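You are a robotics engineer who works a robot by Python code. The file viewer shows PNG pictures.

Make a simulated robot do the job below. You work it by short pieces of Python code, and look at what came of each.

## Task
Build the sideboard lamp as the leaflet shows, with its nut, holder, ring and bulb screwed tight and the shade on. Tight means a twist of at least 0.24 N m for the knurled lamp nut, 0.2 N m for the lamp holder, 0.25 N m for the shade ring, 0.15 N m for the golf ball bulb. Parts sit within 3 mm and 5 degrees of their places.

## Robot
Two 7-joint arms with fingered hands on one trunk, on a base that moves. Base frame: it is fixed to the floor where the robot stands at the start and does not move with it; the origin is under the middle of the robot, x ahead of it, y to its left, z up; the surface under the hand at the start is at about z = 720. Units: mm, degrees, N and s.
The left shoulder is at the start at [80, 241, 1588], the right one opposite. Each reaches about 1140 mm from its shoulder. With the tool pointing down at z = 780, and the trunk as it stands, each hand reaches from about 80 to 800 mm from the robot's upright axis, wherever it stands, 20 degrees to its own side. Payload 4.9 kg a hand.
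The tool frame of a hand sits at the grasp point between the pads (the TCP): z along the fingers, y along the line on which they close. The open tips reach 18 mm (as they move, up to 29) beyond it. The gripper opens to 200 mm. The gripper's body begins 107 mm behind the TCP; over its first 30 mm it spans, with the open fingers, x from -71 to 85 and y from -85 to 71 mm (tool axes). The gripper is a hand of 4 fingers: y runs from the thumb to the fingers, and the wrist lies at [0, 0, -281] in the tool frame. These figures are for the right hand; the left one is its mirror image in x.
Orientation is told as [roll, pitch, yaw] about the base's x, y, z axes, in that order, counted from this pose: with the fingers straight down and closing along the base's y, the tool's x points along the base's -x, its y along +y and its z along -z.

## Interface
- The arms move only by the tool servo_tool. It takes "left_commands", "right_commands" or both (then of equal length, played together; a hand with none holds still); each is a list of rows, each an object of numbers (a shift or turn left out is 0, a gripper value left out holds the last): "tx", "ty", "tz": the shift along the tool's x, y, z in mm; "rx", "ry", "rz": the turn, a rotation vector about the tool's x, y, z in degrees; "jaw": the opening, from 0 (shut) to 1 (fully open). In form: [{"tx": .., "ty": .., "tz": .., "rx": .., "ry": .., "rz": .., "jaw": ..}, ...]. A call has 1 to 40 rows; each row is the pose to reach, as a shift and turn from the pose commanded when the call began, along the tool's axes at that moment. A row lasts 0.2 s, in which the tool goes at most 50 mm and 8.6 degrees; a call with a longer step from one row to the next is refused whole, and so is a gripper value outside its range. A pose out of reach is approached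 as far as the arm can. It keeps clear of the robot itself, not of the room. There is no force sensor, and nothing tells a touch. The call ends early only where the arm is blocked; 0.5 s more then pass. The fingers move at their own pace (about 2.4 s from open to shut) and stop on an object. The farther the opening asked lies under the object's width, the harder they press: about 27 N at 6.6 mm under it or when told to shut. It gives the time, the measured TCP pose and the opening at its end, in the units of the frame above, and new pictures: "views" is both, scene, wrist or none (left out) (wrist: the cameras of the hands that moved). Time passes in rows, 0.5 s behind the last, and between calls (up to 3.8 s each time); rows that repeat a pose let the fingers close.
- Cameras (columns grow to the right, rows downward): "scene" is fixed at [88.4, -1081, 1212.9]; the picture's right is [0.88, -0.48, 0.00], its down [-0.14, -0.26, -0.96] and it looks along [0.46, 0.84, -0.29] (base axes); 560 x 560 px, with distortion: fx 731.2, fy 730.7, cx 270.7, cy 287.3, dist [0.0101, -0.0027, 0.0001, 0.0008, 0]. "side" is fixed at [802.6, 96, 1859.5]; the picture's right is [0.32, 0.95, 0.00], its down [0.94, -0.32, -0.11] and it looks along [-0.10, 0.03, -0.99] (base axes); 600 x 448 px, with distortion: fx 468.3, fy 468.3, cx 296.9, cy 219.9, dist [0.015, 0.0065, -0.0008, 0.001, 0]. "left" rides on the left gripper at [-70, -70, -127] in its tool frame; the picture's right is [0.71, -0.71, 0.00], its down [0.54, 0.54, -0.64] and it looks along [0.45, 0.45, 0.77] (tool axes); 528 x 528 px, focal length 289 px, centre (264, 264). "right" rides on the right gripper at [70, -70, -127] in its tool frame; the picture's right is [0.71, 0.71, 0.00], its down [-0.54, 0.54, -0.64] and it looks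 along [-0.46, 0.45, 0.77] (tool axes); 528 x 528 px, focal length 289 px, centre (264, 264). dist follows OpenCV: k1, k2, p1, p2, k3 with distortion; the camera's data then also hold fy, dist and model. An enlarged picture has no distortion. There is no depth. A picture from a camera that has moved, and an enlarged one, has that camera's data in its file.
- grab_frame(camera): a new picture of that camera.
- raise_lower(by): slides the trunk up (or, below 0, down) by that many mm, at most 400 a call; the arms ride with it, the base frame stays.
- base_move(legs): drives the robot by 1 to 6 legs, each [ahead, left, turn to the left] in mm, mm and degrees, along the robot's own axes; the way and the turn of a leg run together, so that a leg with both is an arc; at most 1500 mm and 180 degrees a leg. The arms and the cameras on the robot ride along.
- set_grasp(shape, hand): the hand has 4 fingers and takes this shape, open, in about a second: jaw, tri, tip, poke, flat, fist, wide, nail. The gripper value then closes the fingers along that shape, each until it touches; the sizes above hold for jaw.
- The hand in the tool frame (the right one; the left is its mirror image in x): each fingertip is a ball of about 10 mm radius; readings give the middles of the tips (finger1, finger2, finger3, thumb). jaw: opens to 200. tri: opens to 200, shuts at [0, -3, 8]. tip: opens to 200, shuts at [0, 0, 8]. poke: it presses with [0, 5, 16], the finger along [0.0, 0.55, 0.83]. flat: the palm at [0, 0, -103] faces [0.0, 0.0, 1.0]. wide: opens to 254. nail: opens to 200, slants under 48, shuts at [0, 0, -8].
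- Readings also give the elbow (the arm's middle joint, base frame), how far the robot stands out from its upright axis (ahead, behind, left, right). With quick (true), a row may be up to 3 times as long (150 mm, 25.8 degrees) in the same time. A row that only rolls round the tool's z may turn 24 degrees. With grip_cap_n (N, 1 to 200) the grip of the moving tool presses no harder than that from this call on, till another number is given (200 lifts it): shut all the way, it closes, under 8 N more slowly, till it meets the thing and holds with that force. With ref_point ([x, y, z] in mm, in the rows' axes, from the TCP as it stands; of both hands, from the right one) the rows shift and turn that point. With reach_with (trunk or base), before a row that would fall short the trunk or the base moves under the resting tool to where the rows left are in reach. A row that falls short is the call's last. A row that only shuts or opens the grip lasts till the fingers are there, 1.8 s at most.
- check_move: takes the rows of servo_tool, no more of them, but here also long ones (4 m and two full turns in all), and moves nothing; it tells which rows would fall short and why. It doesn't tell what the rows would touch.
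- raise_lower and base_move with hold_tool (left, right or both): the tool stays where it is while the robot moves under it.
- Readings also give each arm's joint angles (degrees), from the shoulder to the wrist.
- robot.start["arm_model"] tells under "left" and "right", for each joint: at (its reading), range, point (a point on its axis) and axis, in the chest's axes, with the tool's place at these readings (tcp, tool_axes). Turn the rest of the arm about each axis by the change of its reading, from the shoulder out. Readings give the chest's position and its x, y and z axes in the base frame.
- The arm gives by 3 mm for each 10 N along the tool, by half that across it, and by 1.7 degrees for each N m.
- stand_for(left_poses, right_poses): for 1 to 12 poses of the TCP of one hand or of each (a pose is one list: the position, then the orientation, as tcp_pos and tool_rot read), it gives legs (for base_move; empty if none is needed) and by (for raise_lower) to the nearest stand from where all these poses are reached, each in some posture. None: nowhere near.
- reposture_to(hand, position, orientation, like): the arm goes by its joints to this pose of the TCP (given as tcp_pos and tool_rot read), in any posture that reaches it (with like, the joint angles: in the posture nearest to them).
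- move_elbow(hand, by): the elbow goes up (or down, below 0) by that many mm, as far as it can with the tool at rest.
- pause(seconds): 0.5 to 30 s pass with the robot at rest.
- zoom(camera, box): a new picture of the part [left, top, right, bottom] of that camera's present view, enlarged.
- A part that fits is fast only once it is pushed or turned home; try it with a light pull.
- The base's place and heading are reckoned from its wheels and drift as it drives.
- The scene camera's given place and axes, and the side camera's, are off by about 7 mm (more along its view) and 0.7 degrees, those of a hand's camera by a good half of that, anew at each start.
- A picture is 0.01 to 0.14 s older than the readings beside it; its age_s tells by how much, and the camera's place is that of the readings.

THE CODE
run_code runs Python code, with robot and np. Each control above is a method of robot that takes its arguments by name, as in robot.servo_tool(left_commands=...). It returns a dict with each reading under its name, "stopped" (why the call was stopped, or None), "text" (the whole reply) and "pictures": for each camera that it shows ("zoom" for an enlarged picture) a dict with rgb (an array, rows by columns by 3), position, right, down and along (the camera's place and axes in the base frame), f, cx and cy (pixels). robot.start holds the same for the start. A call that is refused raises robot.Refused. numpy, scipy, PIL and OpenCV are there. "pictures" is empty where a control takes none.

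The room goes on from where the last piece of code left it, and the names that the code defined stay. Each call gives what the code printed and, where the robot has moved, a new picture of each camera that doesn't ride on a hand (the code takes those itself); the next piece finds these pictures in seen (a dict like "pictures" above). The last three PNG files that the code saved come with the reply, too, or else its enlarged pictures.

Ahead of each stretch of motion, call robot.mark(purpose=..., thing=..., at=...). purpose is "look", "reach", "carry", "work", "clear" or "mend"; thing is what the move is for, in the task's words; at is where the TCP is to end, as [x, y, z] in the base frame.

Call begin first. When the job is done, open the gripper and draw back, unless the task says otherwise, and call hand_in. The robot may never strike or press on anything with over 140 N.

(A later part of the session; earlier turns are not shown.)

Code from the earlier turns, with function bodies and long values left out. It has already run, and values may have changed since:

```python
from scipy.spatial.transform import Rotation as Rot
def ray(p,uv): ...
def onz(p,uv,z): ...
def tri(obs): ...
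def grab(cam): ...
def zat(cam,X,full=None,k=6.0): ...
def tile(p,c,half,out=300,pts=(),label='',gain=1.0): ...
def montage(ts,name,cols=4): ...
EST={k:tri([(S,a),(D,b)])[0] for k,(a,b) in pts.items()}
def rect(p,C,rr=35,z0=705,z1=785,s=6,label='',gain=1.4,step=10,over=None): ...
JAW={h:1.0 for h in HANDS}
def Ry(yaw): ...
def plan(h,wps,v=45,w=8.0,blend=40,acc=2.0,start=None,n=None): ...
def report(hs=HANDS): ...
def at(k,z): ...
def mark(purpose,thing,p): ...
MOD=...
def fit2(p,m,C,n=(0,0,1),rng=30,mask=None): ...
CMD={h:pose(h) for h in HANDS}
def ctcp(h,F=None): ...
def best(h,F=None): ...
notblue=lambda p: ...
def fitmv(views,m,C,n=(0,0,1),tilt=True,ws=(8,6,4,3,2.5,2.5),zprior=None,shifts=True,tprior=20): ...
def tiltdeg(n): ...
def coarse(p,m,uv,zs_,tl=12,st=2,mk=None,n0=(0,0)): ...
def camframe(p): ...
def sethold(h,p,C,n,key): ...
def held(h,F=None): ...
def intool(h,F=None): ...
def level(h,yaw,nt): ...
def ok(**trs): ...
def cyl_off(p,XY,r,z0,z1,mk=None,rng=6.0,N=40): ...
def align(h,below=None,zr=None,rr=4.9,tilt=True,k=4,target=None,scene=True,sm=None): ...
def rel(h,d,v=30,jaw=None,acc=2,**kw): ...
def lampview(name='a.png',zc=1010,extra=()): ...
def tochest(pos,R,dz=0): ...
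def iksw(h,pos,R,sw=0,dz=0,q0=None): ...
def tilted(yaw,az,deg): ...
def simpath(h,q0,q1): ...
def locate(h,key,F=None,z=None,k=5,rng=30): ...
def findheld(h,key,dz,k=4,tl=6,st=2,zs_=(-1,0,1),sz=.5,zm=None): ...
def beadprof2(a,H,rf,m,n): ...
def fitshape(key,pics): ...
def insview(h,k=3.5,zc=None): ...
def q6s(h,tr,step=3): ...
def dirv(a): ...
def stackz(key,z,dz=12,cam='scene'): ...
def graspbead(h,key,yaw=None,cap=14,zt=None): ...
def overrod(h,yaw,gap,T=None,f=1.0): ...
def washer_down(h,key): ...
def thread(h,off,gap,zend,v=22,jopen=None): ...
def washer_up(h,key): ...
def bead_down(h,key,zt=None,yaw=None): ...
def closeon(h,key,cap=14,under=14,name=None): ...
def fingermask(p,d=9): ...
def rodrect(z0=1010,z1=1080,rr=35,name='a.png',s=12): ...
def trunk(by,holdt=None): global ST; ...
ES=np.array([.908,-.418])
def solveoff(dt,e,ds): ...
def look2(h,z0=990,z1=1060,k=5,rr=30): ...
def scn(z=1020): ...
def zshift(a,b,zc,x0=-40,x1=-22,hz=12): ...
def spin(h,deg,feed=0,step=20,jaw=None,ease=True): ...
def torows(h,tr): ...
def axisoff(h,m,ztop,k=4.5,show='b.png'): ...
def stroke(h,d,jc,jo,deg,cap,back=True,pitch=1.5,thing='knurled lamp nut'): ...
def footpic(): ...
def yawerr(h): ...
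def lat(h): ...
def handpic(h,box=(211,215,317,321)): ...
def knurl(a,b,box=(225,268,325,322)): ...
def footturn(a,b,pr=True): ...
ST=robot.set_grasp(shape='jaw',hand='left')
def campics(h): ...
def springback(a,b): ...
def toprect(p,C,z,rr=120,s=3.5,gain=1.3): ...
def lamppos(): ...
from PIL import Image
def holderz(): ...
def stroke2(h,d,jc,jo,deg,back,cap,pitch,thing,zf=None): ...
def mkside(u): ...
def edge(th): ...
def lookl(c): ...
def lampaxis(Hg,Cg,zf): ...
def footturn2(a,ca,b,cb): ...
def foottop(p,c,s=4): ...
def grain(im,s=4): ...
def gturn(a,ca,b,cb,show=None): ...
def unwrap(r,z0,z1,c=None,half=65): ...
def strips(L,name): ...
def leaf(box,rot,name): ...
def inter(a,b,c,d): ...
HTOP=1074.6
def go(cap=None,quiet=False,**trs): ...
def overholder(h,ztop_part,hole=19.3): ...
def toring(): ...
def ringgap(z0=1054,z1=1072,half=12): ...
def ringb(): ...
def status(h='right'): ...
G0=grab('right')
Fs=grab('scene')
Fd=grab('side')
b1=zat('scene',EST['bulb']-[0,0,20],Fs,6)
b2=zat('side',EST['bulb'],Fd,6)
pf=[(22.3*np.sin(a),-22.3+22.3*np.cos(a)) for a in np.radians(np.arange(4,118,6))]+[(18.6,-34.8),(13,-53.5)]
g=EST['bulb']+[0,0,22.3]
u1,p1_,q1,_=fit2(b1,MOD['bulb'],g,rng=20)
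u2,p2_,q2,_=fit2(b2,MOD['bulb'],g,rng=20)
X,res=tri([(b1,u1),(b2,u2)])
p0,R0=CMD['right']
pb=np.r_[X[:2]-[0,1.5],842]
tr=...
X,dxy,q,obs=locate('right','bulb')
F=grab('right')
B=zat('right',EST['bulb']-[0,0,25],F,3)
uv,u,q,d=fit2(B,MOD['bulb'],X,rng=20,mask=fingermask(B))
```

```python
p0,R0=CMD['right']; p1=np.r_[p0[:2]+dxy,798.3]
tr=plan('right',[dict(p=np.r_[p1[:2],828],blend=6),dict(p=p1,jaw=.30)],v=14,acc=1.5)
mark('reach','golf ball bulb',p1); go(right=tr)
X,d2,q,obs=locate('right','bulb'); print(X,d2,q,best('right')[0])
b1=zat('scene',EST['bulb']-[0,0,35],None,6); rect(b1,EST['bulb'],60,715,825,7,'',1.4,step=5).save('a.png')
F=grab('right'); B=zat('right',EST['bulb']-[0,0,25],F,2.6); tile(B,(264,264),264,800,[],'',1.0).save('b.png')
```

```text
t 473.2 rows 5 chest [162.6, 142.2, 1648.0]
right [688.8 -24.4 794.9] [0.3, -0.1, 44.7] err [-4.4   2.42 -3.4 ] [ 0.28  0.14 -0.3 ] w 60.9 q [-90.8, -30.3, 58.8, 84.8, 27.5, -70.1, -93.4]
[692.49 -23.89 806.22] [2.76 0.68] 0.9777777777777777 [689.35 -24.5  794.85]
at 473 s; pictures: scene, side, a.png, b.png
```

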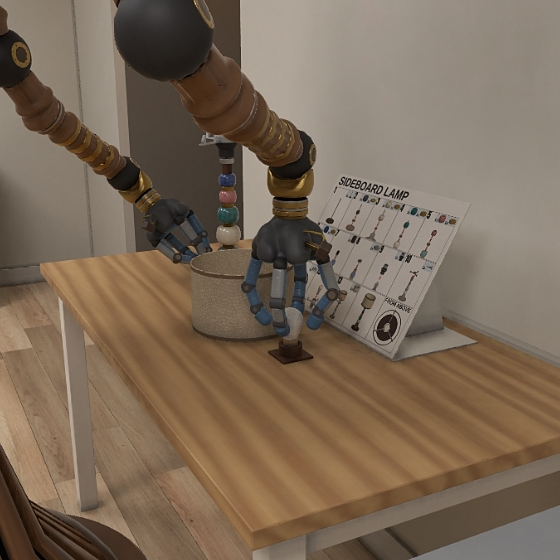

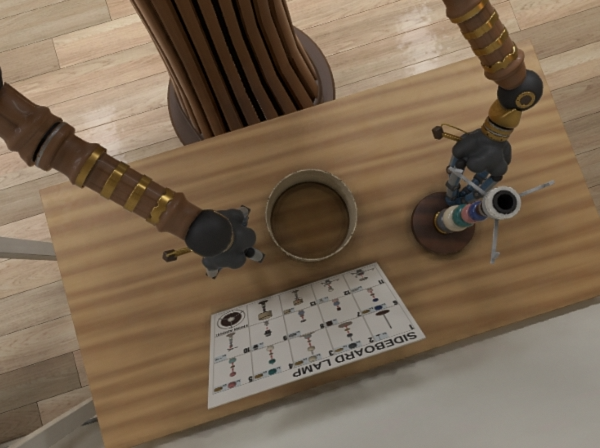

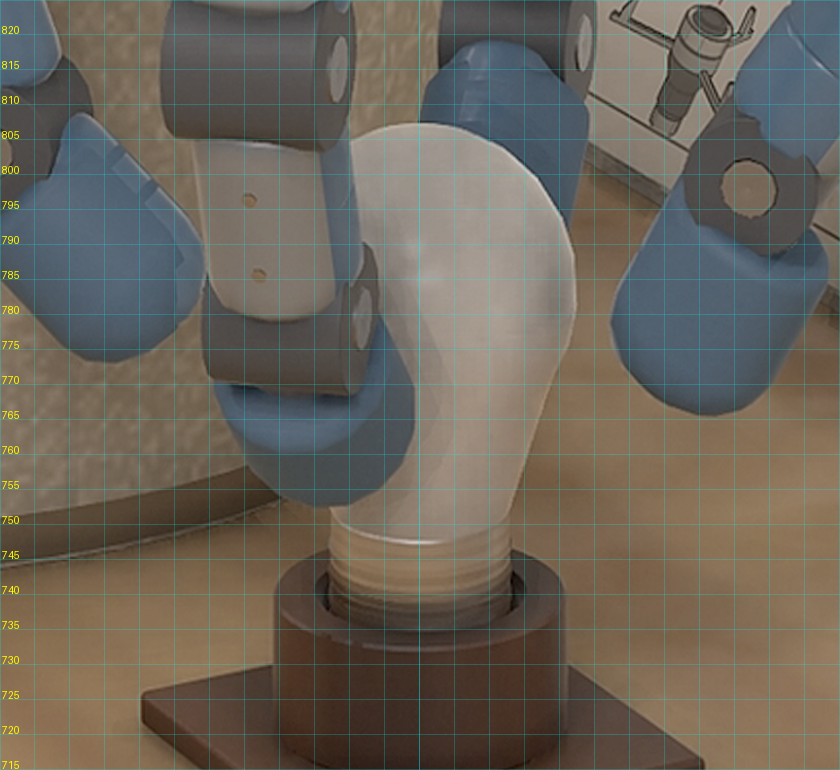

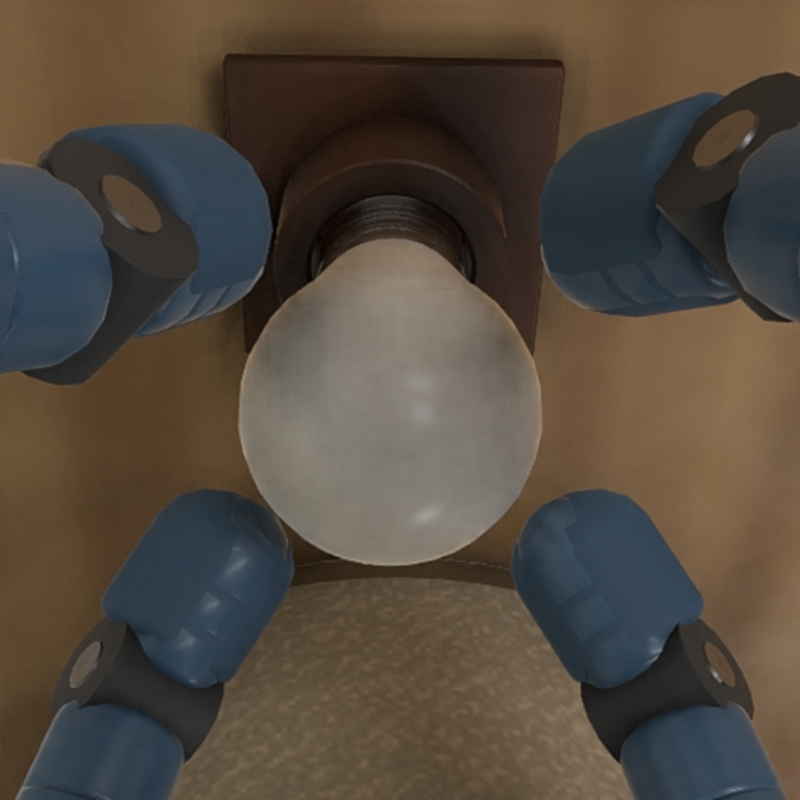

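```python
p0,R0=CMD['right']; p1=p0+[2.5,.5,.3]
mark('reach','golf ball bulb',p1); go(cap=9,right=[(p1,R0,.29),(p1,R0,.17),(p1,R0,.17)]); print(ST['right_fingertips'])
mark('carry','golf ball bulb',p1+[0,0,42]); go(right=[(p1+[0,0,z_],R0,.17) for z_ in (3,10,19,30,42)]); print(ST['right_fingertips'],best('right')[0])
c=best('right')[0]; b1=zat('scene',EST['bulb']-[0,0,15],None,5); rect(b1,EST['bulb'],60,710,860,6,'',1.4,step=5).save('a.png')
F=grab('right'); B=zat('right',c-[0,0,25],F,2.6); tile(B,(264,264),264,800,[],'',1.0).save('b.png')
```

```text
t 474.6 rows 3 chest [162.6, 142.3, 1648.0]
right [692.9 -22.1 794.8] [0.3, -0.2, 44.7] err [-2.8   4.22 -3.8 ] [ 0.35  0.07 -0.3 ] w 43.1 q [-91.4, -30.2, 59.5, 84.5, 27.5, -70.2, -93.6]
[[28.8, -1.1, 7.5], [0.1, 29.9, 7.3], [-29.2, 0.0, 6.9], [0.1, -29.2, 7.1]]
t 476.1 rows 5 chest [162.5, 142.2, 1648.0]
right [691.2 -22.3 836.9] [0.3, -0.2, 44.7] err [-4.5   4.02 -3.7 ] [ 0.35  0.07 -0.3 ] w 42.9 q [-89.1, -32.4, 58.3, 91.9, 28.2, -75.2, -91.8]
[[28.8, -1.1, 7.5], [0.1, 29.9, 7.3], [-29.2, 0.0, 6.9], [0.1, -29.2, 7.1]] [691.83 -23.08 836.79]
at 476 s; pictures: scene, side, a.png, b.png
```

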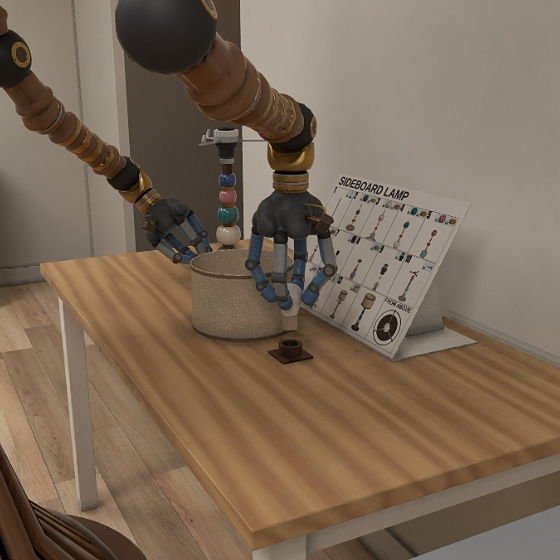

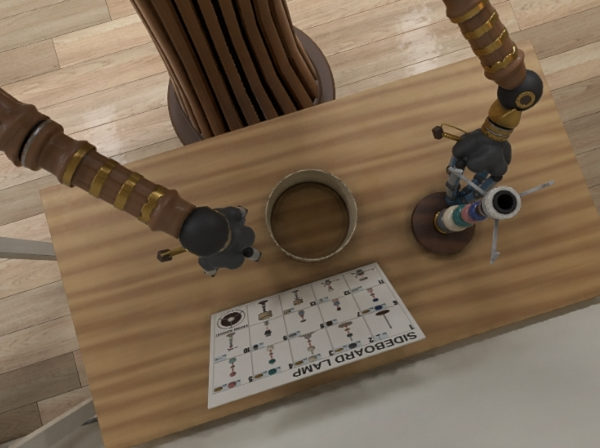

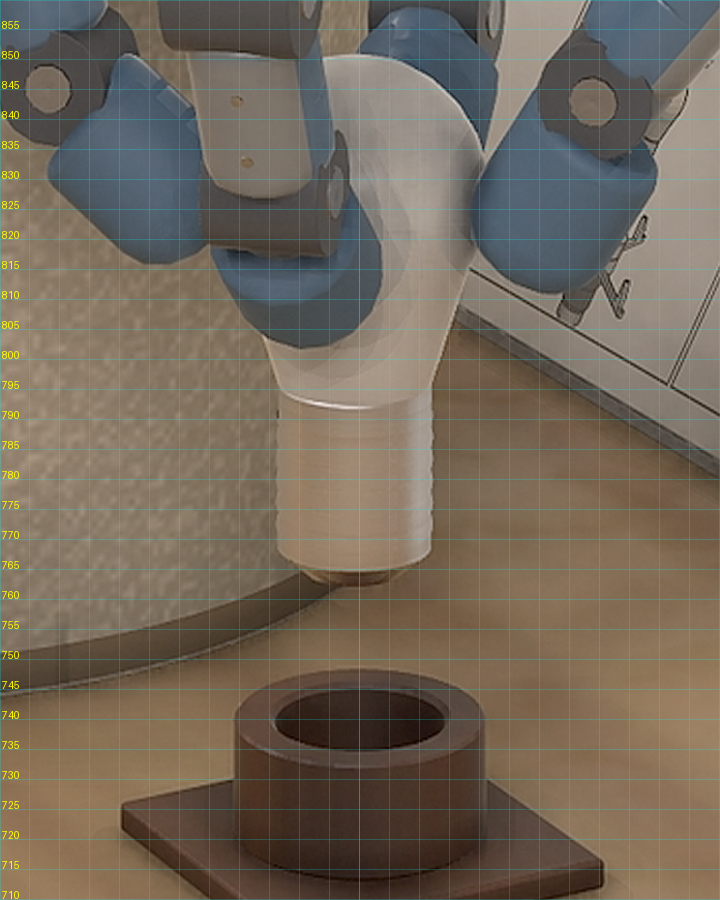

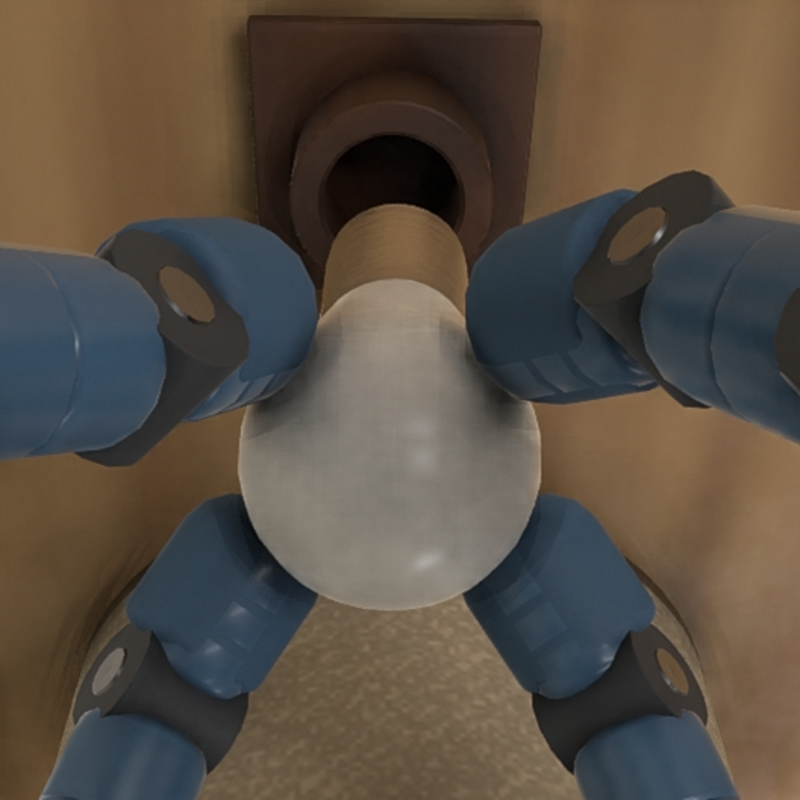

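```python
MOD['bulb']={'prof':pf+[(12.9,-56),(12.9,-80),(12.3,-80.8),(9,-81),(6,-84.6)],'circ':[],'H':85,'R':22.3}
F=grab('right'); p,R=ctcp('right',F); C=p-R[:,2]*12.2; B=zat('right',C-[0,0,35],F,3.2); s1=zat('scene',C-[0,0,42],None,6)
uv,u,q,d=fit2(B,MOD['bulb'],C,rng=30,mask=fingermask(B)); C=onz(B,uv,C[2])
C1,n1,sh,qs,ts=fitmv([(B,fingermask(B),False),(s1,fingermask(s1,5),True)],MOD['bulb'],C,ws=(10,8,6,4,3,2.5),zprior=(C[2],.5)); montage(ts,'a.png',2)
sethold('right',B,C1,n1,'bulb'); ct,nt=intool('right',F); print(C1,tiltdeg(n1),sh,qs,ct,np.degrees(nt[:2]))
EST['rod'][:2]=[802,470.9]; T=np.r_[EST['rod'][:2],HTOP]
pg,Rg=overrod('right',105,7,T=T,f=.8); pg2=pg-[.3,1.6,-4.2]; print(pg2)
p0,R0=CMD['right']
tr=plan('right',[dict(p=p0+[4,6,110],R=tilted(50,10,3),blend=40),dict(p=[735,150,1020],R=tilted(72,25,10),blend=80),dict(p=pg2+[-30,-130,-8],R=tilted(92,45,10),blend=50),dict(p=pg2+[-8,-30,8],R=tilted(103,45,2),blend=14,v=38),dict(p=pg2+[0,0,7],R=Rg,blend=5,v=25),dict(p=pg2,v=12)],v=42,acc=2.5)
for t in tr: print(t[0],'tip',t[0]+t[1][:,2]*73)
q6s('right',tr,1); print(ok(right=tr))
```

```text
[694.1  -22.2  849.92] [1.33 1.81] [[ 0.    0.  ]
 [ 1.48 -2.44]] [0.93, 0.25] [ -2.32  -0.27 -13.19] [-2.31  0.52]
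[ 801.84  467.38 1157.55]
[695.99 -25.89 848.42] tip [696.26 -25.86 775.42]
[696.84 -24.62 871.87] tip [697.91 -24.46 798.87]
[698.21 -22.56 909.63] tip [700.58 -22.18 836.67]
[701.72  -9.63 947.15] tip [705.67  -8.9  874.26]
[708.79  23.53 968.47] tip [714.72  25.11 895.73]
[716.43  60.41 983.5 ] tip [724.1   62.94 910.94]
[724.04  97.18 998.83] tip [733.35 100.78 926.52]
[ 731.41  133.18 1015.99] tip [742.27 137.99 943.96]
[ 738.48  168.21 1035.16] tip [749.77 173.98 963.27]
[ 745.25  202.17 1056.27] tip [756.16 208.62 984.38]
[ 751.75  235.19 1078.9 ] tip [ 762.25  242.3  1007.01]
[ 758.22  268.13 1101.67] tip [ 768.26  275.86 1029.78]
[ 764.71  301.09 1124.39] tip [ 774.25  309.43 1052.5 ]
[ 771.86  336.24 1143.2 ] tip [ 780.87  345.16 1071.31]
[ 779.17  370.62 1154.33] tip [ 785.63  377.38 1081.93]
[ 786.92  405.94 1160.52] tip [ 790.83  410.15 1087.74]
[ 794.6   439.86 1165.03] tip [ 796.16  441.69 1092.07]
[ 800.31  461.64 1164.74] tip [ 799.74  463.73 1091.77]
[ 801.84  467.38 1159.78] tip [ 800.71  469.51 1086.82]
[ 801.84  467.38 1157.55] tip [ 800.71  469.51 1084.59]
right q6 [-86, -89, -93, -97, -98, -99, -99, -100, -102, -104, -106, -109, -110, -111, -112, -113, -112, -110, -109, -109, -109]
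True
at 476 s; pictures: scene, side, a.png
```

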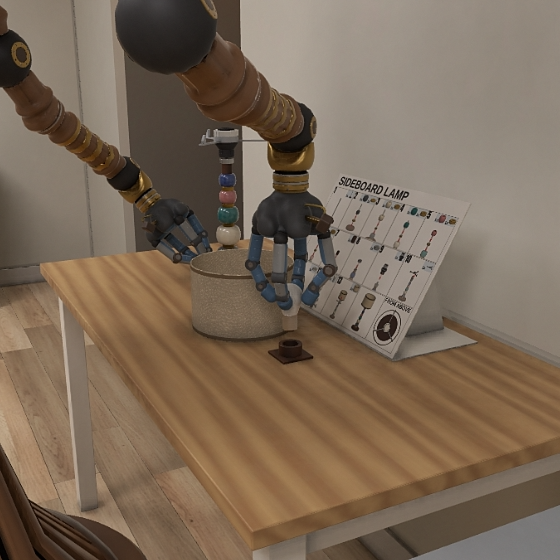

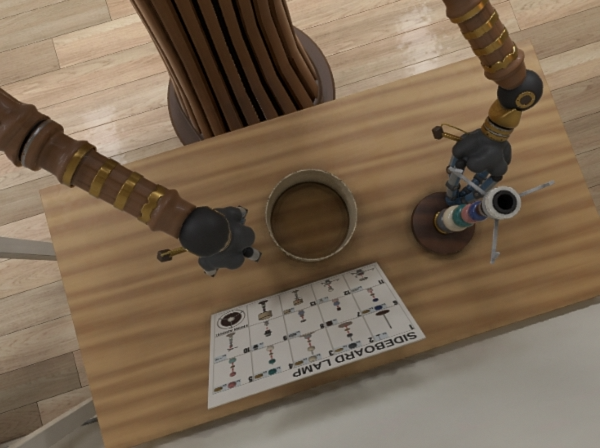

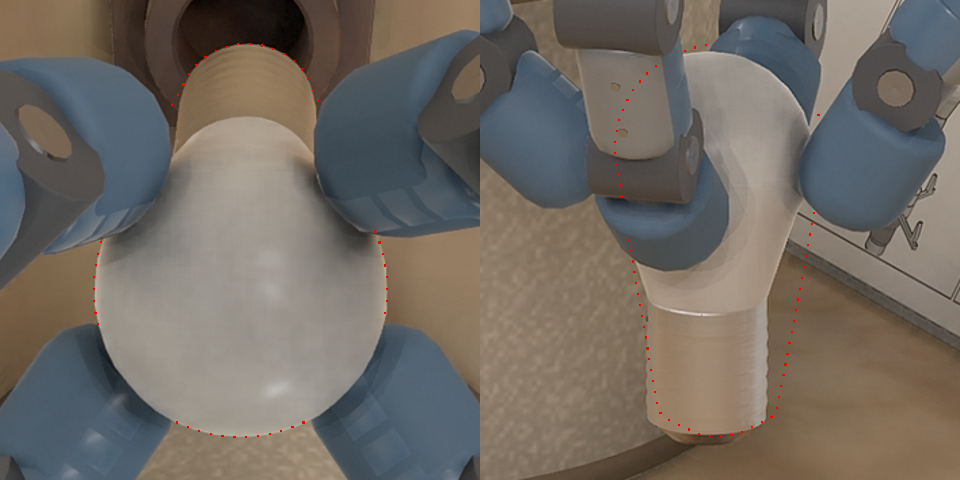

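```python
pg2=np.r_[EST['rod'][:2]+[-.2,-2],HTOP+73+6+4.2]; Rg=Ry(105)
tr=plan('right',[dict(p=p0+[4,6,112],R=tilted(50,10,3),blend=40),dict(p=[735,150,1020],R=tilted(72,25,11),blend=80),dict(p=pg2+[-30,-130,-16],R=tilted(92,45,12),blend=50),dict(p=pg2+[-10,-36,6],R=tilted(102,45,4),blend=14,v=38),dict(p=pg2+[0,0,5],R=Rg,blend=4,v=25),dict(p=pg2,v=12)],v=42,acc=2.5)
for t in tr[-8:]: print(t[0],'tip',t[0]+t[1][:,2]*73)
q6s('right',tr,1)
if ok(right=tr):
    mark('carry','golf ball bulb',pg2); go(right=tr); print(ST['right_fingertips'],best('right')[0])
    rodrect(1055,1172,50,'a.png',8)
    F=grab('right'); B=zat('right',at('rod',1115),F,2.8); tile(B,(264,264),264,900,[],'',1.2).save('b.png')
```

```text
[ 764.64  302.14 1118.04] tip [ 775.87  311.99 1046.58]
[ 771.68  337.35 1136.59] tip [ 782.45  348.02 1065.19]
[ 778.71  371.27 1148.95] tip [ 786.87  379.71 1076.91]
[ 786.09  406.07 1157.52] tip [ 791.61  411.85 1084.96]
[ 793.35  438.2  1163.33] tip [ 796.41  441.29 1090.46]
[ 799.28  459.83 1163.05] tip [ 800.17  460.75 1090.06]
[ 801.8   468.9  1160.03] tip [ 801.8   468.9  1087.03]
[ 801.8  468.9 1157.8] tip [ 801.8  468.9 1084.8]
right q6 [-86, -89, -93, -97, -98, -98, -99, -99, -100, -102, -104, -106, -108, -109, -110, -111, -111, -110, -109, -109, -109]
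t 482.2 rows 20 chest [163.0, 143.6, 1647.8]
right [ 801.   472.2 1155.1] [0.1, 0.3, 104.6] err [-0.8  3.3 -2.7] [-0.32  0.02 -0.4 ] w 43.4 q [-56.1, 49.8, 47.8, 67.0, -35.5, -102.6, -167.4]
[[28.1, 0.2, 6.9], [0.1, 29.9, 7.3], [-29.2, 0.0, 6.9], [0.1, -29.2, 7.1]] [ 801.63  472.58 1154.3 ]
at 482 s; pictures: scene, side, a.png, b.png
```

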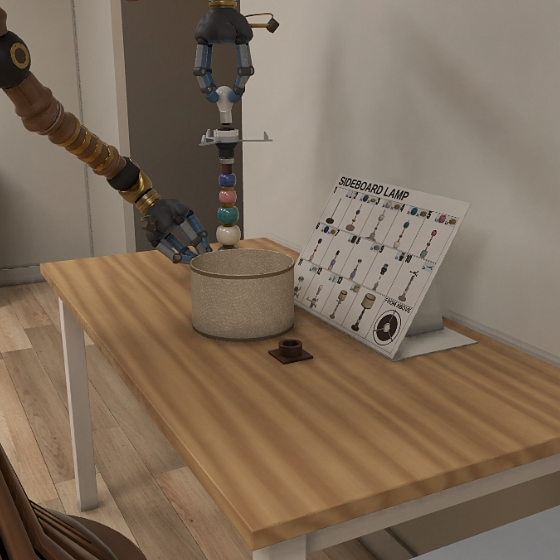

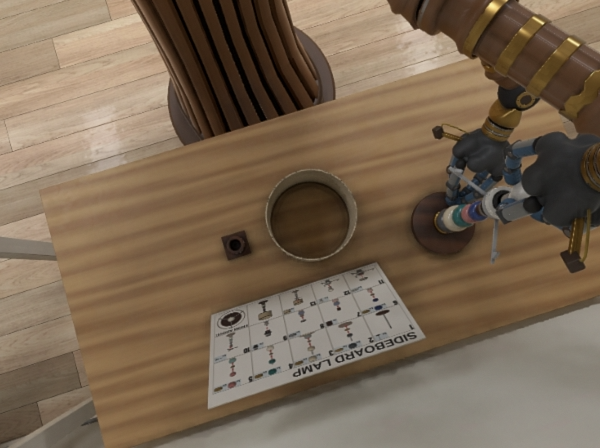

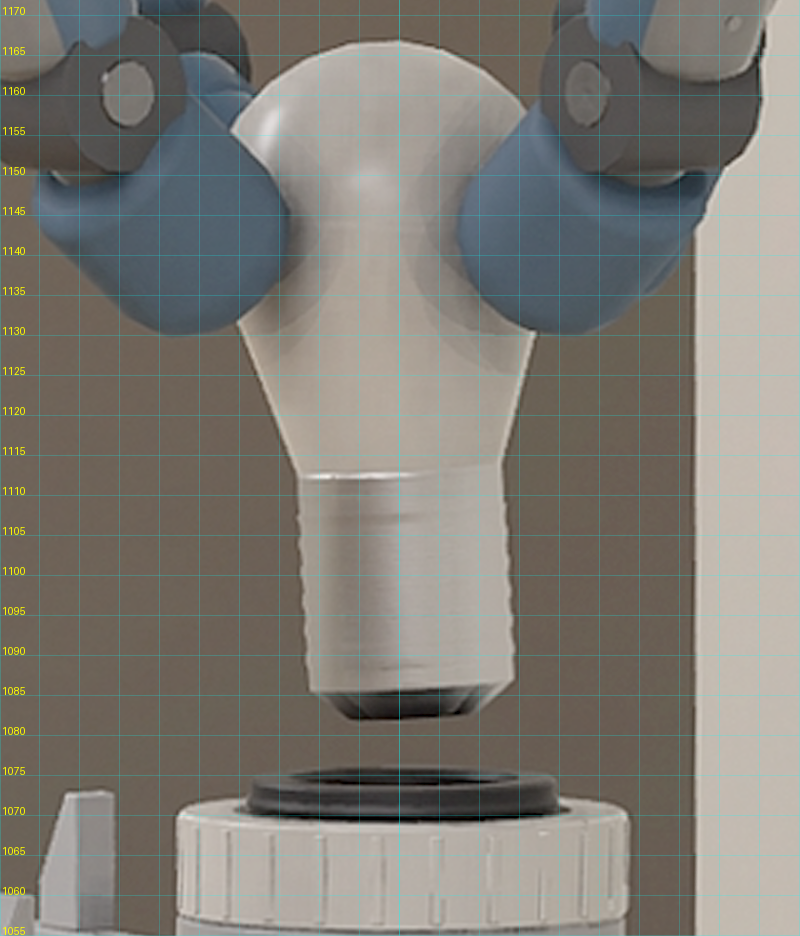

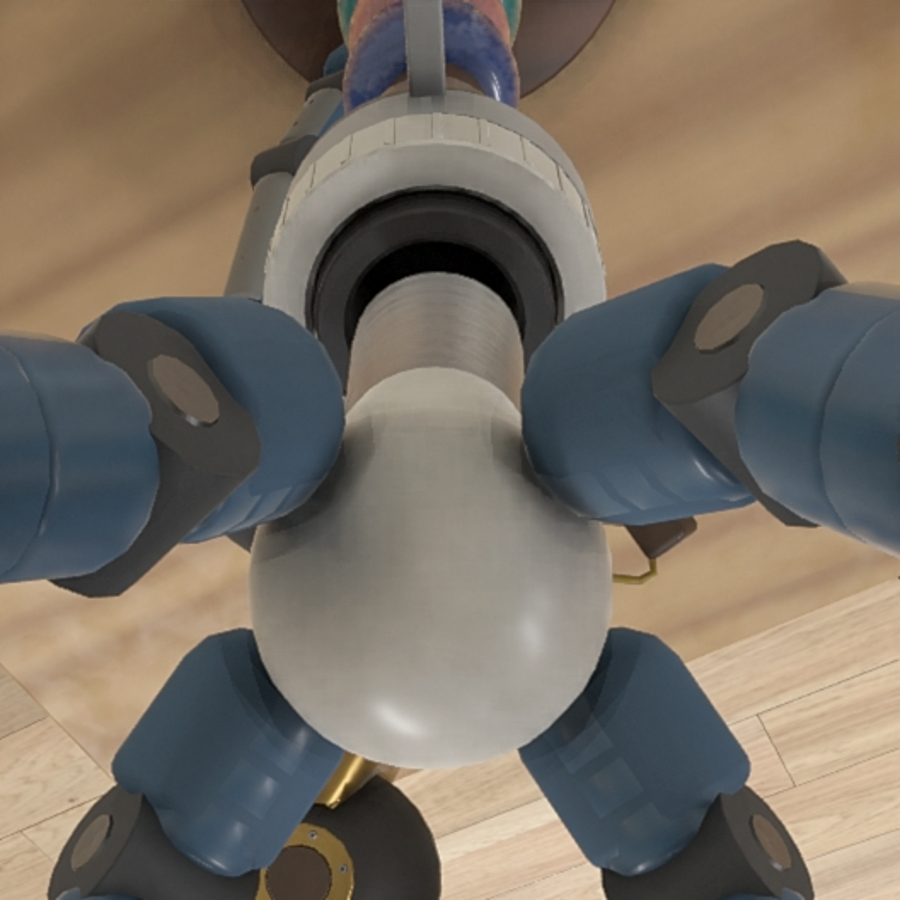

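```python
SPH={'prof':[(22.3*np.sin(a),-22.3+22.3*np.cos(a)) for a in np.radians(np.arange(4,178,6))],'circ':[],'H':44.6,'R':22.3}
CYL={'prof':[(12.9,0),(12.9,-26.3),(12.4,-27)],'circ':[],'H':27,'R':13}
def bulbpose(ztop,show='b.png'):
    h='right'; F=grab(h); pc,Rc=ctcp(h,F); dz=pc[2]-best(h,F)[0][2]; T=EST['rod'][:2]
    ps=zat('scene',at('rod',ztop-50),None,6); mk=fingermask(ps,5)
    uv,us,q,_=fit2(ps,SPH,np.r_[T,ztop],rng=25,mask=lambda u:mk(u)&(u[:,1]<np.percentile(u[:,1],30))); d=T-ps['position'][:2]; d/=np.linalg.norm(d); es=np.array([d[1],-d[0]])
    o,r=ray(ps,uv); X=o+r*np.dot(T-o[:2],d)/np.dot(r[:2],d); sS=np.dot(X[:2]-T,es); ztop=X[2]
    zb=max(ztop-79,1077); oB,_,qB,uB=cyl_off(ps,T,12.9,zb,ztop-56); oH,_,qH,uH=cyl_off(ps,T,28,1060,1069); zB=(zb+ztop-56)/2
    B=zat(h,np.r_[T,ztop-50],F,3.2); mb=fingermask(B)
    uv,u1,q1,_=fit2(B,SPH,np.r_[pc[:2],ztop+dz],rng=30,mask=lambda u:mb(u)&(u[:,1]>np.percentile(u[:,1],30))); S=onz(B,uv,ztop+dz)
    uv,u2,q2,_=fit2(B,CYL,np.r_[T,ztop-53.5+dz],rng=30,mask=lambda u:mb(u)&(u[:,1]<np.percentile(u[:,1],45))) if ztop>1156 else (uv,u1,0,0); Cb=onz(B,uv,ztop-53.5+dz)
    uv,u3,q3,_=fit2(B,MOD['ring'],np.r_[T,1071.3+dz],rng=30,mask=lambda u:mb(u)&(u[:,1]<np.percentile(u[:,1],40))); Rr=onz(B,uv,1071.3+dz)
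    d2=T-B['position'][:2]; d2/=np.linalg.norm(d2); eh=np.array([d2[1],-d2[0]])
    offS=np.linalg.solve([es,eh],[sS-oH,np.dot((S-Rr)[:2],eh)]); offB=np.linalg.solve([es,eh],[oB-oH,np.dot((Cb-Rr)[:2],eh)])
    print('top z %.1f'%ztop,'sphere off',offS,'(hand cam alone',(S-Rr)[:2],') base off',offB,'(',(Cb-Rr)[:2],') at z %.1f'%zB,'lamp ES %.2f'%oH,round(q,2),round(q1,2),round(q2,2),round(q3,2))
    montage([tile(ps,(280,280),230,600,[(us,'red'),(uB,'red'),(uH,'red')],'',1.3),tile(B,(264,264),264,600,[(u1,'red'),(u2,'lime'),(u3,'red')],'',1.2)],show,2)
    return ztop,offS,offB,zB
zt,offS,offB,zB=bulbpose(1166.8); print('lean deg',np.degrees((offS-offB)/(zt-22.3-zB)))
```

```text
top z 1166.9 sphere off [-1.53  1.38] (hand cam alone [-1.01  1.1 ] ) base off [ 0.22 -0.83] ( [ 0.97 -1.23] ) at z 1099.4 lamp ES 0.10 1.0 0.9 1.0 0.83
lean deg [-2.22  2.81]
at 482 s; pictures: b.png
```

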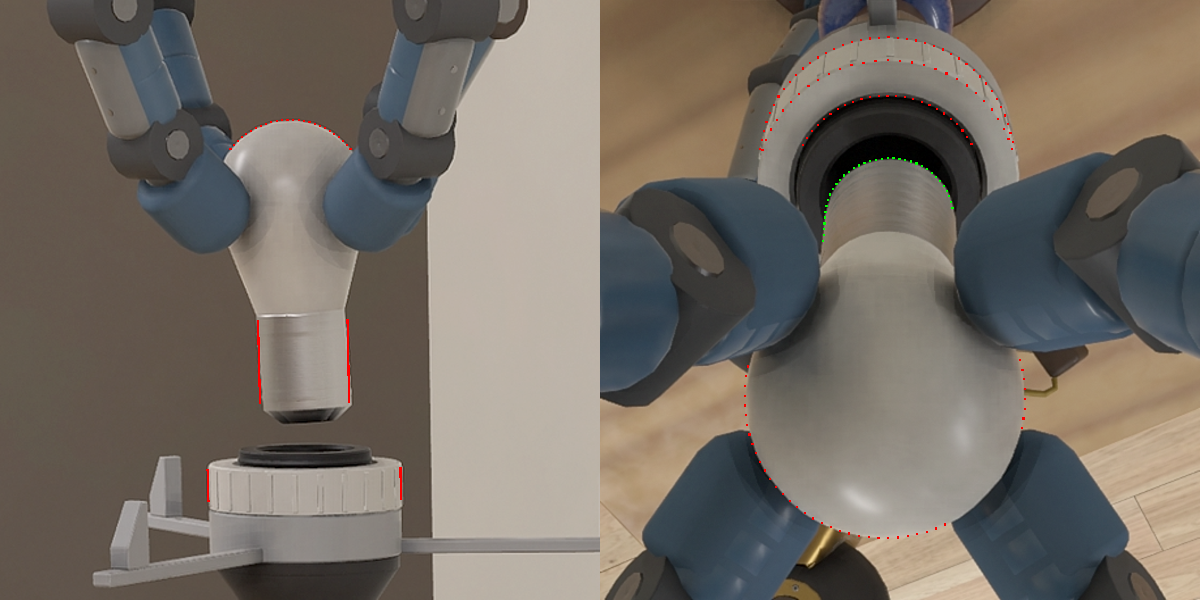

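```python
p0,R0=CMD['right']; j=JAW['right']; nb=np.r_[np.radians([-2.47,2.51]),1]; nb/=np.linalg.norm(nb)
rv=np.cross(nb,[0,0,1]); S0=p0+[0,0,-10]
def bp(f,dz):
    Q=Rot.from_rotvec(rv*f).as_matrix(); return (S0+Q@(p0-S0)+np.r_[-offS*f,-dz],Q@R0,j)
tr=[bp(.55,1.5),bp(1,4),bp(1,6.5)]
mark('carry','golf ball bulb',bp(1,25)[0]); print(ok(right=tr)); go(right=tr)
zt,offS2,offB2,zB=bulbpose(1160.3); rodrect(1055,1172,50,'a.png',8)
```

```text
True
t 483.3 rows 3 chest [163.1, 143.7, 1647.8]
right [ 803.4  469.3 1147.9] [2.1, -3.0, 104.5] err [-0.36  2.22 -3.38] [-0.15  0.34 -0.43] w 43.4 q [-55.0, 49.9, 49.3, 66.6, -32.9, -102.9, -168.7]
top z 1160.5 sphere off [-0.11 -1.26] (hand cam alone [ 0.14 -1.41] ) base off [-0.66 -1.33] ( [-0.58 -1.37] ) at z 1093.0 lamp ES -0.05 1.0 0.88 1.0 0.86
at 483 s; pictures: scene, side, b.png, a.png
```

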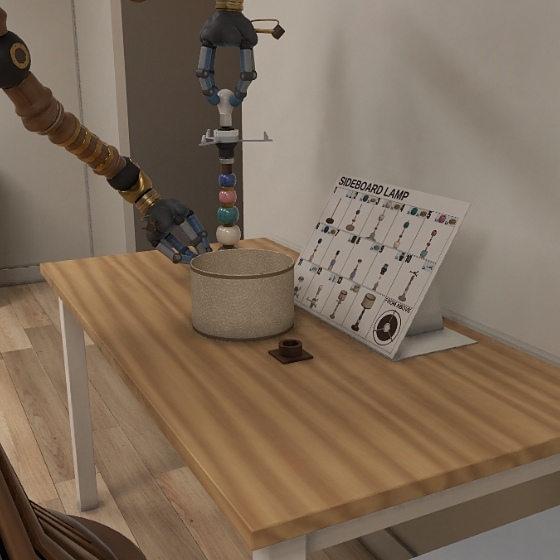

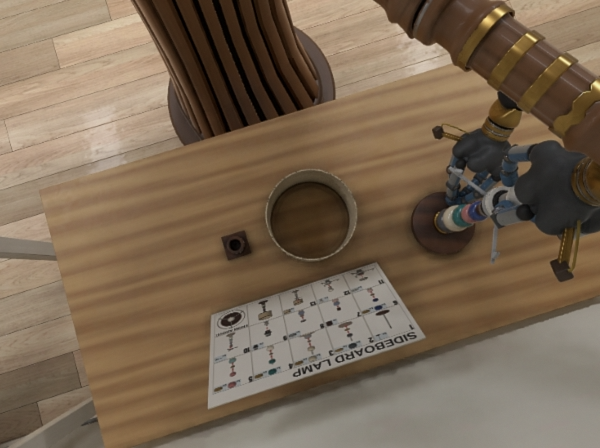

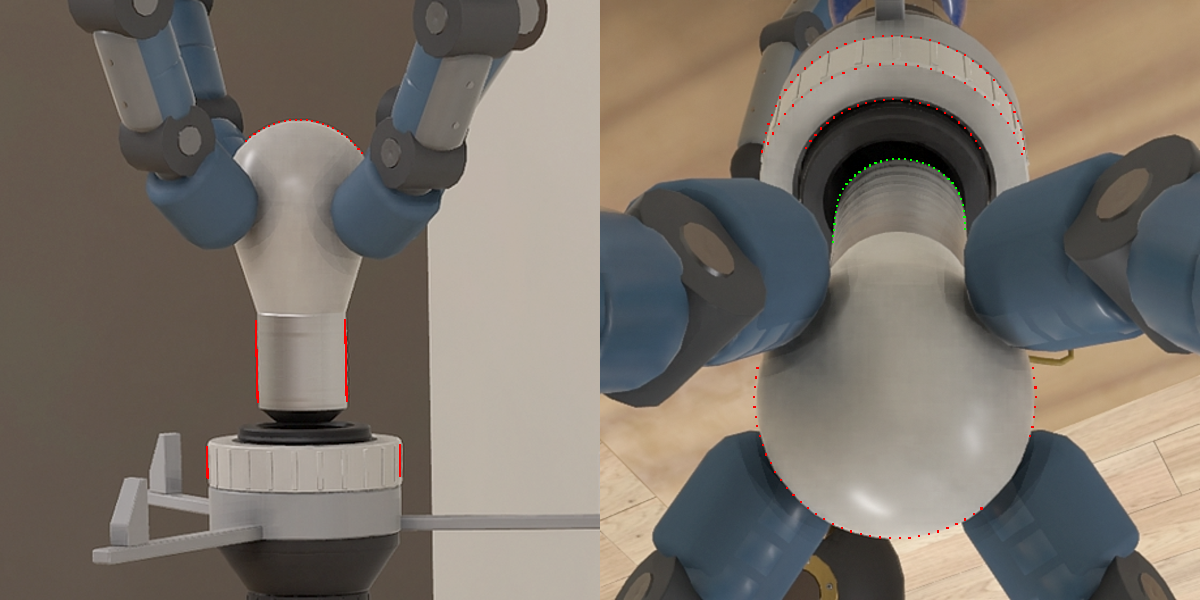

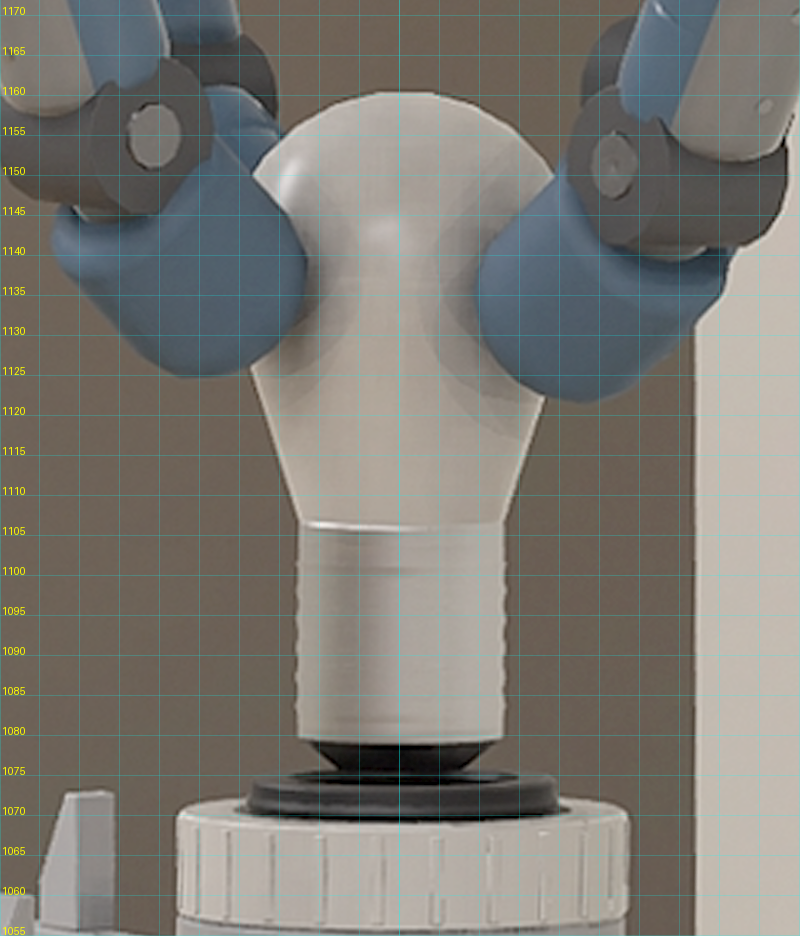

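```python
p0,R0=CMD['right']; j=JAW['right']; d=np.array([.45,1.25,0])
tr=[(p0+d*f_+[0,0,-z_],R0,j) for f_,z_ in zip((.9,1,1,1),(1.5,5,10,15.5))]
mark('carry','golf ball bulb',tr[-1][0]); go(right=tr); print(best('right')[0]-CMD['right'][0])
zt,offS2,offB2,zB=bulbpose(1145); rodrect(1055,1172,50,'a.png',8)
```

```text
t 484.3 rows 4 chest [163.3, 143.6, 1647.8]
right [ 803.5  470.  1132.4] [2.2, -3.0, 104.4] err [-0.71  1.67 -3.38] [-0.17  0.44 -0.53] w 43.4 q [-54.6, 49.4, 49.2, 65.0, -32.3, -101.3, -168.2]
[-0.75  1.54 -3.19]
top z 1144.9 sphere off [-0.29 -0.35] (hand cam alone [-0.48 -0.23] ) base off [-0.49  0.25] ( [-45.72  26.65] ) at z 1083.0 lamp ES 0.40 1.0 0.93 0 0.88
at 484 s; pictures: scene, side, b.png, a.png
```

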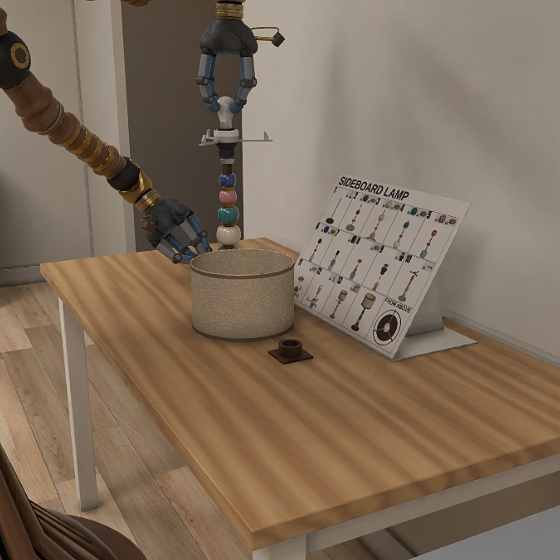

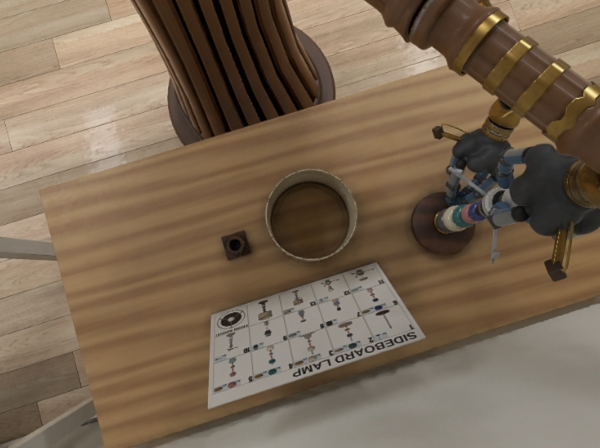

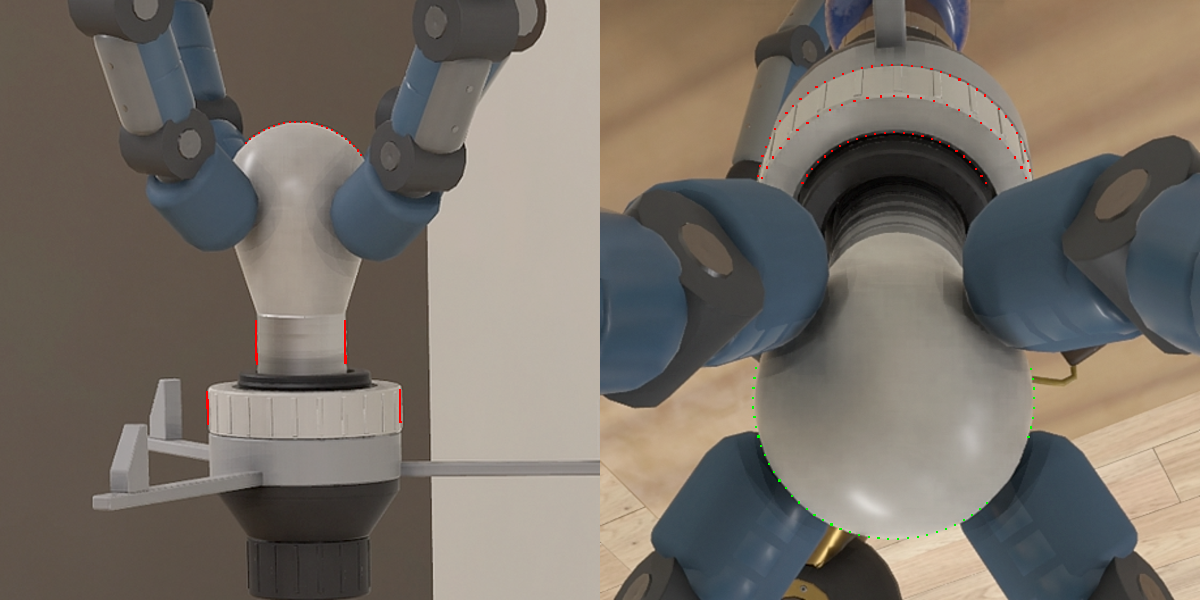

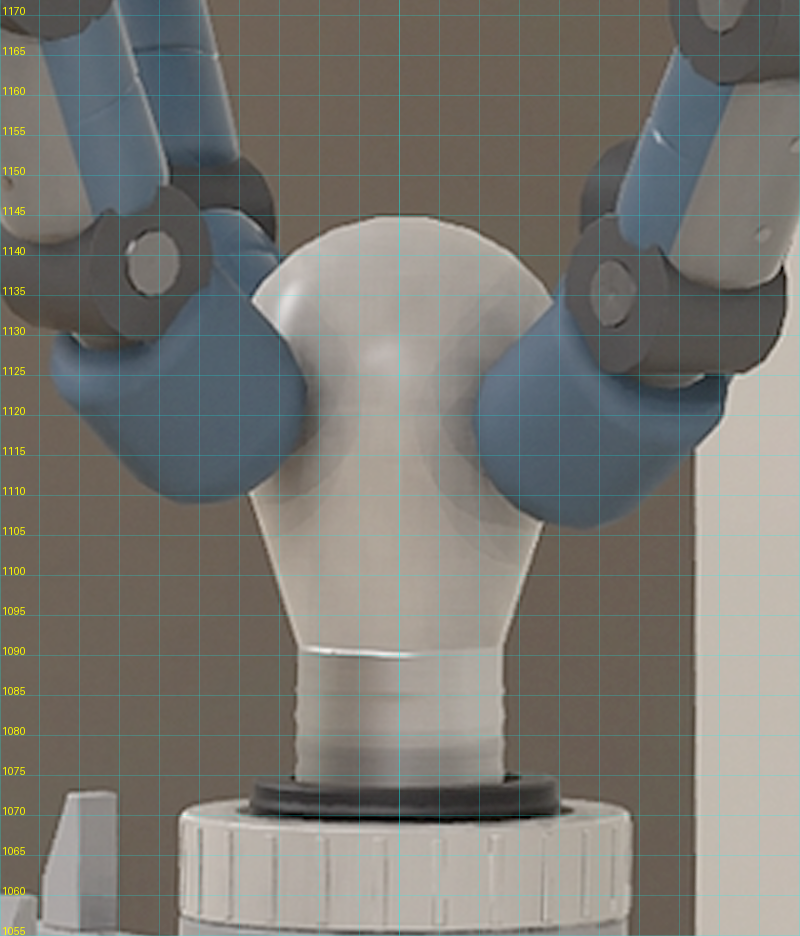

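```python
def bulbz(g):
    ps=zat('scene',at('rod',g-40),None,6); T=EST['rod'][:2]; mk=fingermask(ps,5)
    uv,us,q,_=fit2(ps,SPH,np.r_[T,g],rng=40,mask=lambda u:mk(u)&(u[:,1]<np.percentile(u[:,1],25))); d=T-ps['position'][:2]; d/=np.linalg.norm(d); o,r=ray(ps,uv); X=o+r*np.dot(T-o[:2],d)/np.dot(r[:2],d)
    return round(float(X[2]),2),round(float(np.dot(X[:2]-T,ES)),2),round(q,2)
z0=bulbz(1145)[0]
for i in range(3):
    p0,R0=CMD['right']; tr=[(p0+[0,0,-z_],R0,j) for z_ in (2.5,4.5)]
    mark('carry','golf ball bulb',tr[-1][0]); go(quiet=True,right=tr); z1=bulbz(z0-3); print(z1,best('right')[0]-CMD['right'][0]); dz=z0-z1[0]; z0=z1[0]
    if dz<3.7: break
rodrect(1055,1172,50,'a.png',8)
```

```text
(1140.6, 0.74, 1.0) [ 1.44  2.78 -2.67]
(1140.44, 0.87, 1.0) [0.84 2.11 1.16]
at 486 s; pictures: scene, side, a.png
```

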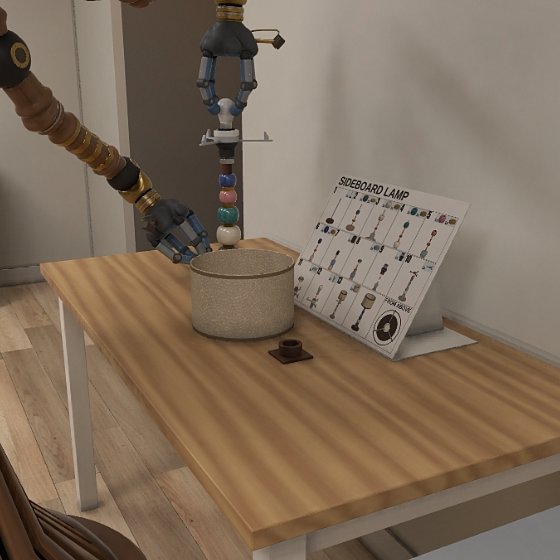

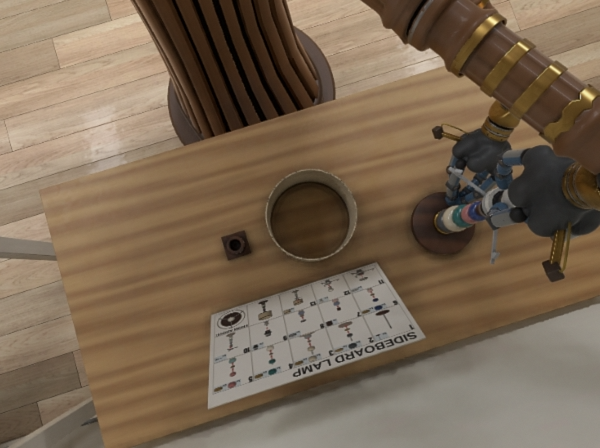

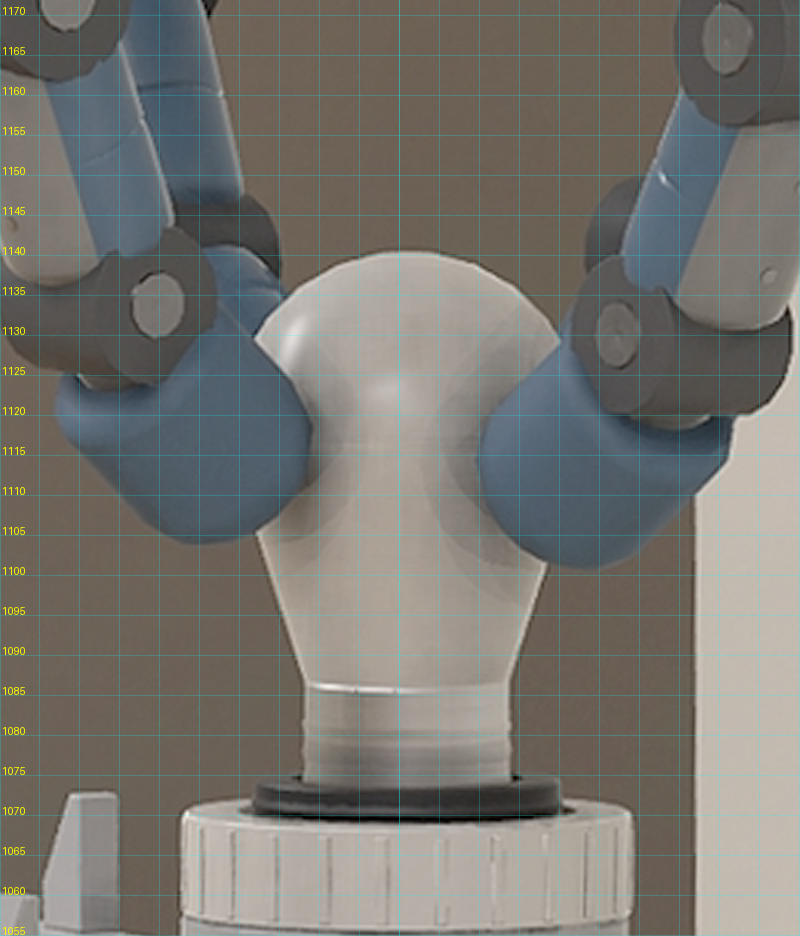

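```python
FOOT6=footpic()
p0,R0=CMD['right']; S0=p0+R0[:,2]*10
ang=np.cumsum([5,12,18]+[21.5]*12+[18,11,4]); print(ang[-1])
tr=[]
for a in ang:
    Q=Rot.from_euler('z',-a,degrees=True).as_matrix(); tr.append((S0+Q@(p0-S0)+[0,0,min(a/60,1)*2.3-3.3*a/ang[-1]],Q@R0,j))
rows=torows('right',tr); r=robot.check_move(right_commands=rows); print(r['text'][:200])
if r['text'].startswith('every'):
    mark('work','golf ball bulb',tr[-1][0]); ST=robot.servo_tool(right_commands=rows,quick=True); CMD['right']=tr[-1][:2]; print(ST['stopped'],ST['time_s'],'out of reach' in ST['text']); report(['right'])
    status(); print(bulbz(1137.5)); rodrect(1055,1172,50,'a.png',8)
```

```text
326.0
every row is in reach
right fingertips at the last pose, as now bent (base frame): [[826.0, 452.0, 1113.0], [785.0, 448.0, 1116.0], [782.0, 490.0, 1117.0], [823.0, 492.0, 1114.0]]
None 489.7 False
right [ 805.3  471.8 1124.2] [1.6, -3.4, 138.6] err [ 0.92  3.16 -1.58] [ 0.33  0.17 -0.36] w 44.2 q [-61.5, 69.5, 90.4, 61.4, -70.1, -83.2, 144.8]
  yawerr (-0.36, -0.29) lat (-0.14, 29.2) off [ 0.64  2.64 -1.72] w 44.2
   foot turned 0.25 deg (q 0.98), moved [0.13 0.23]
(1136.9, 1.9, 0.79)
at 490 s; pictures: scene, side, a.png
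```

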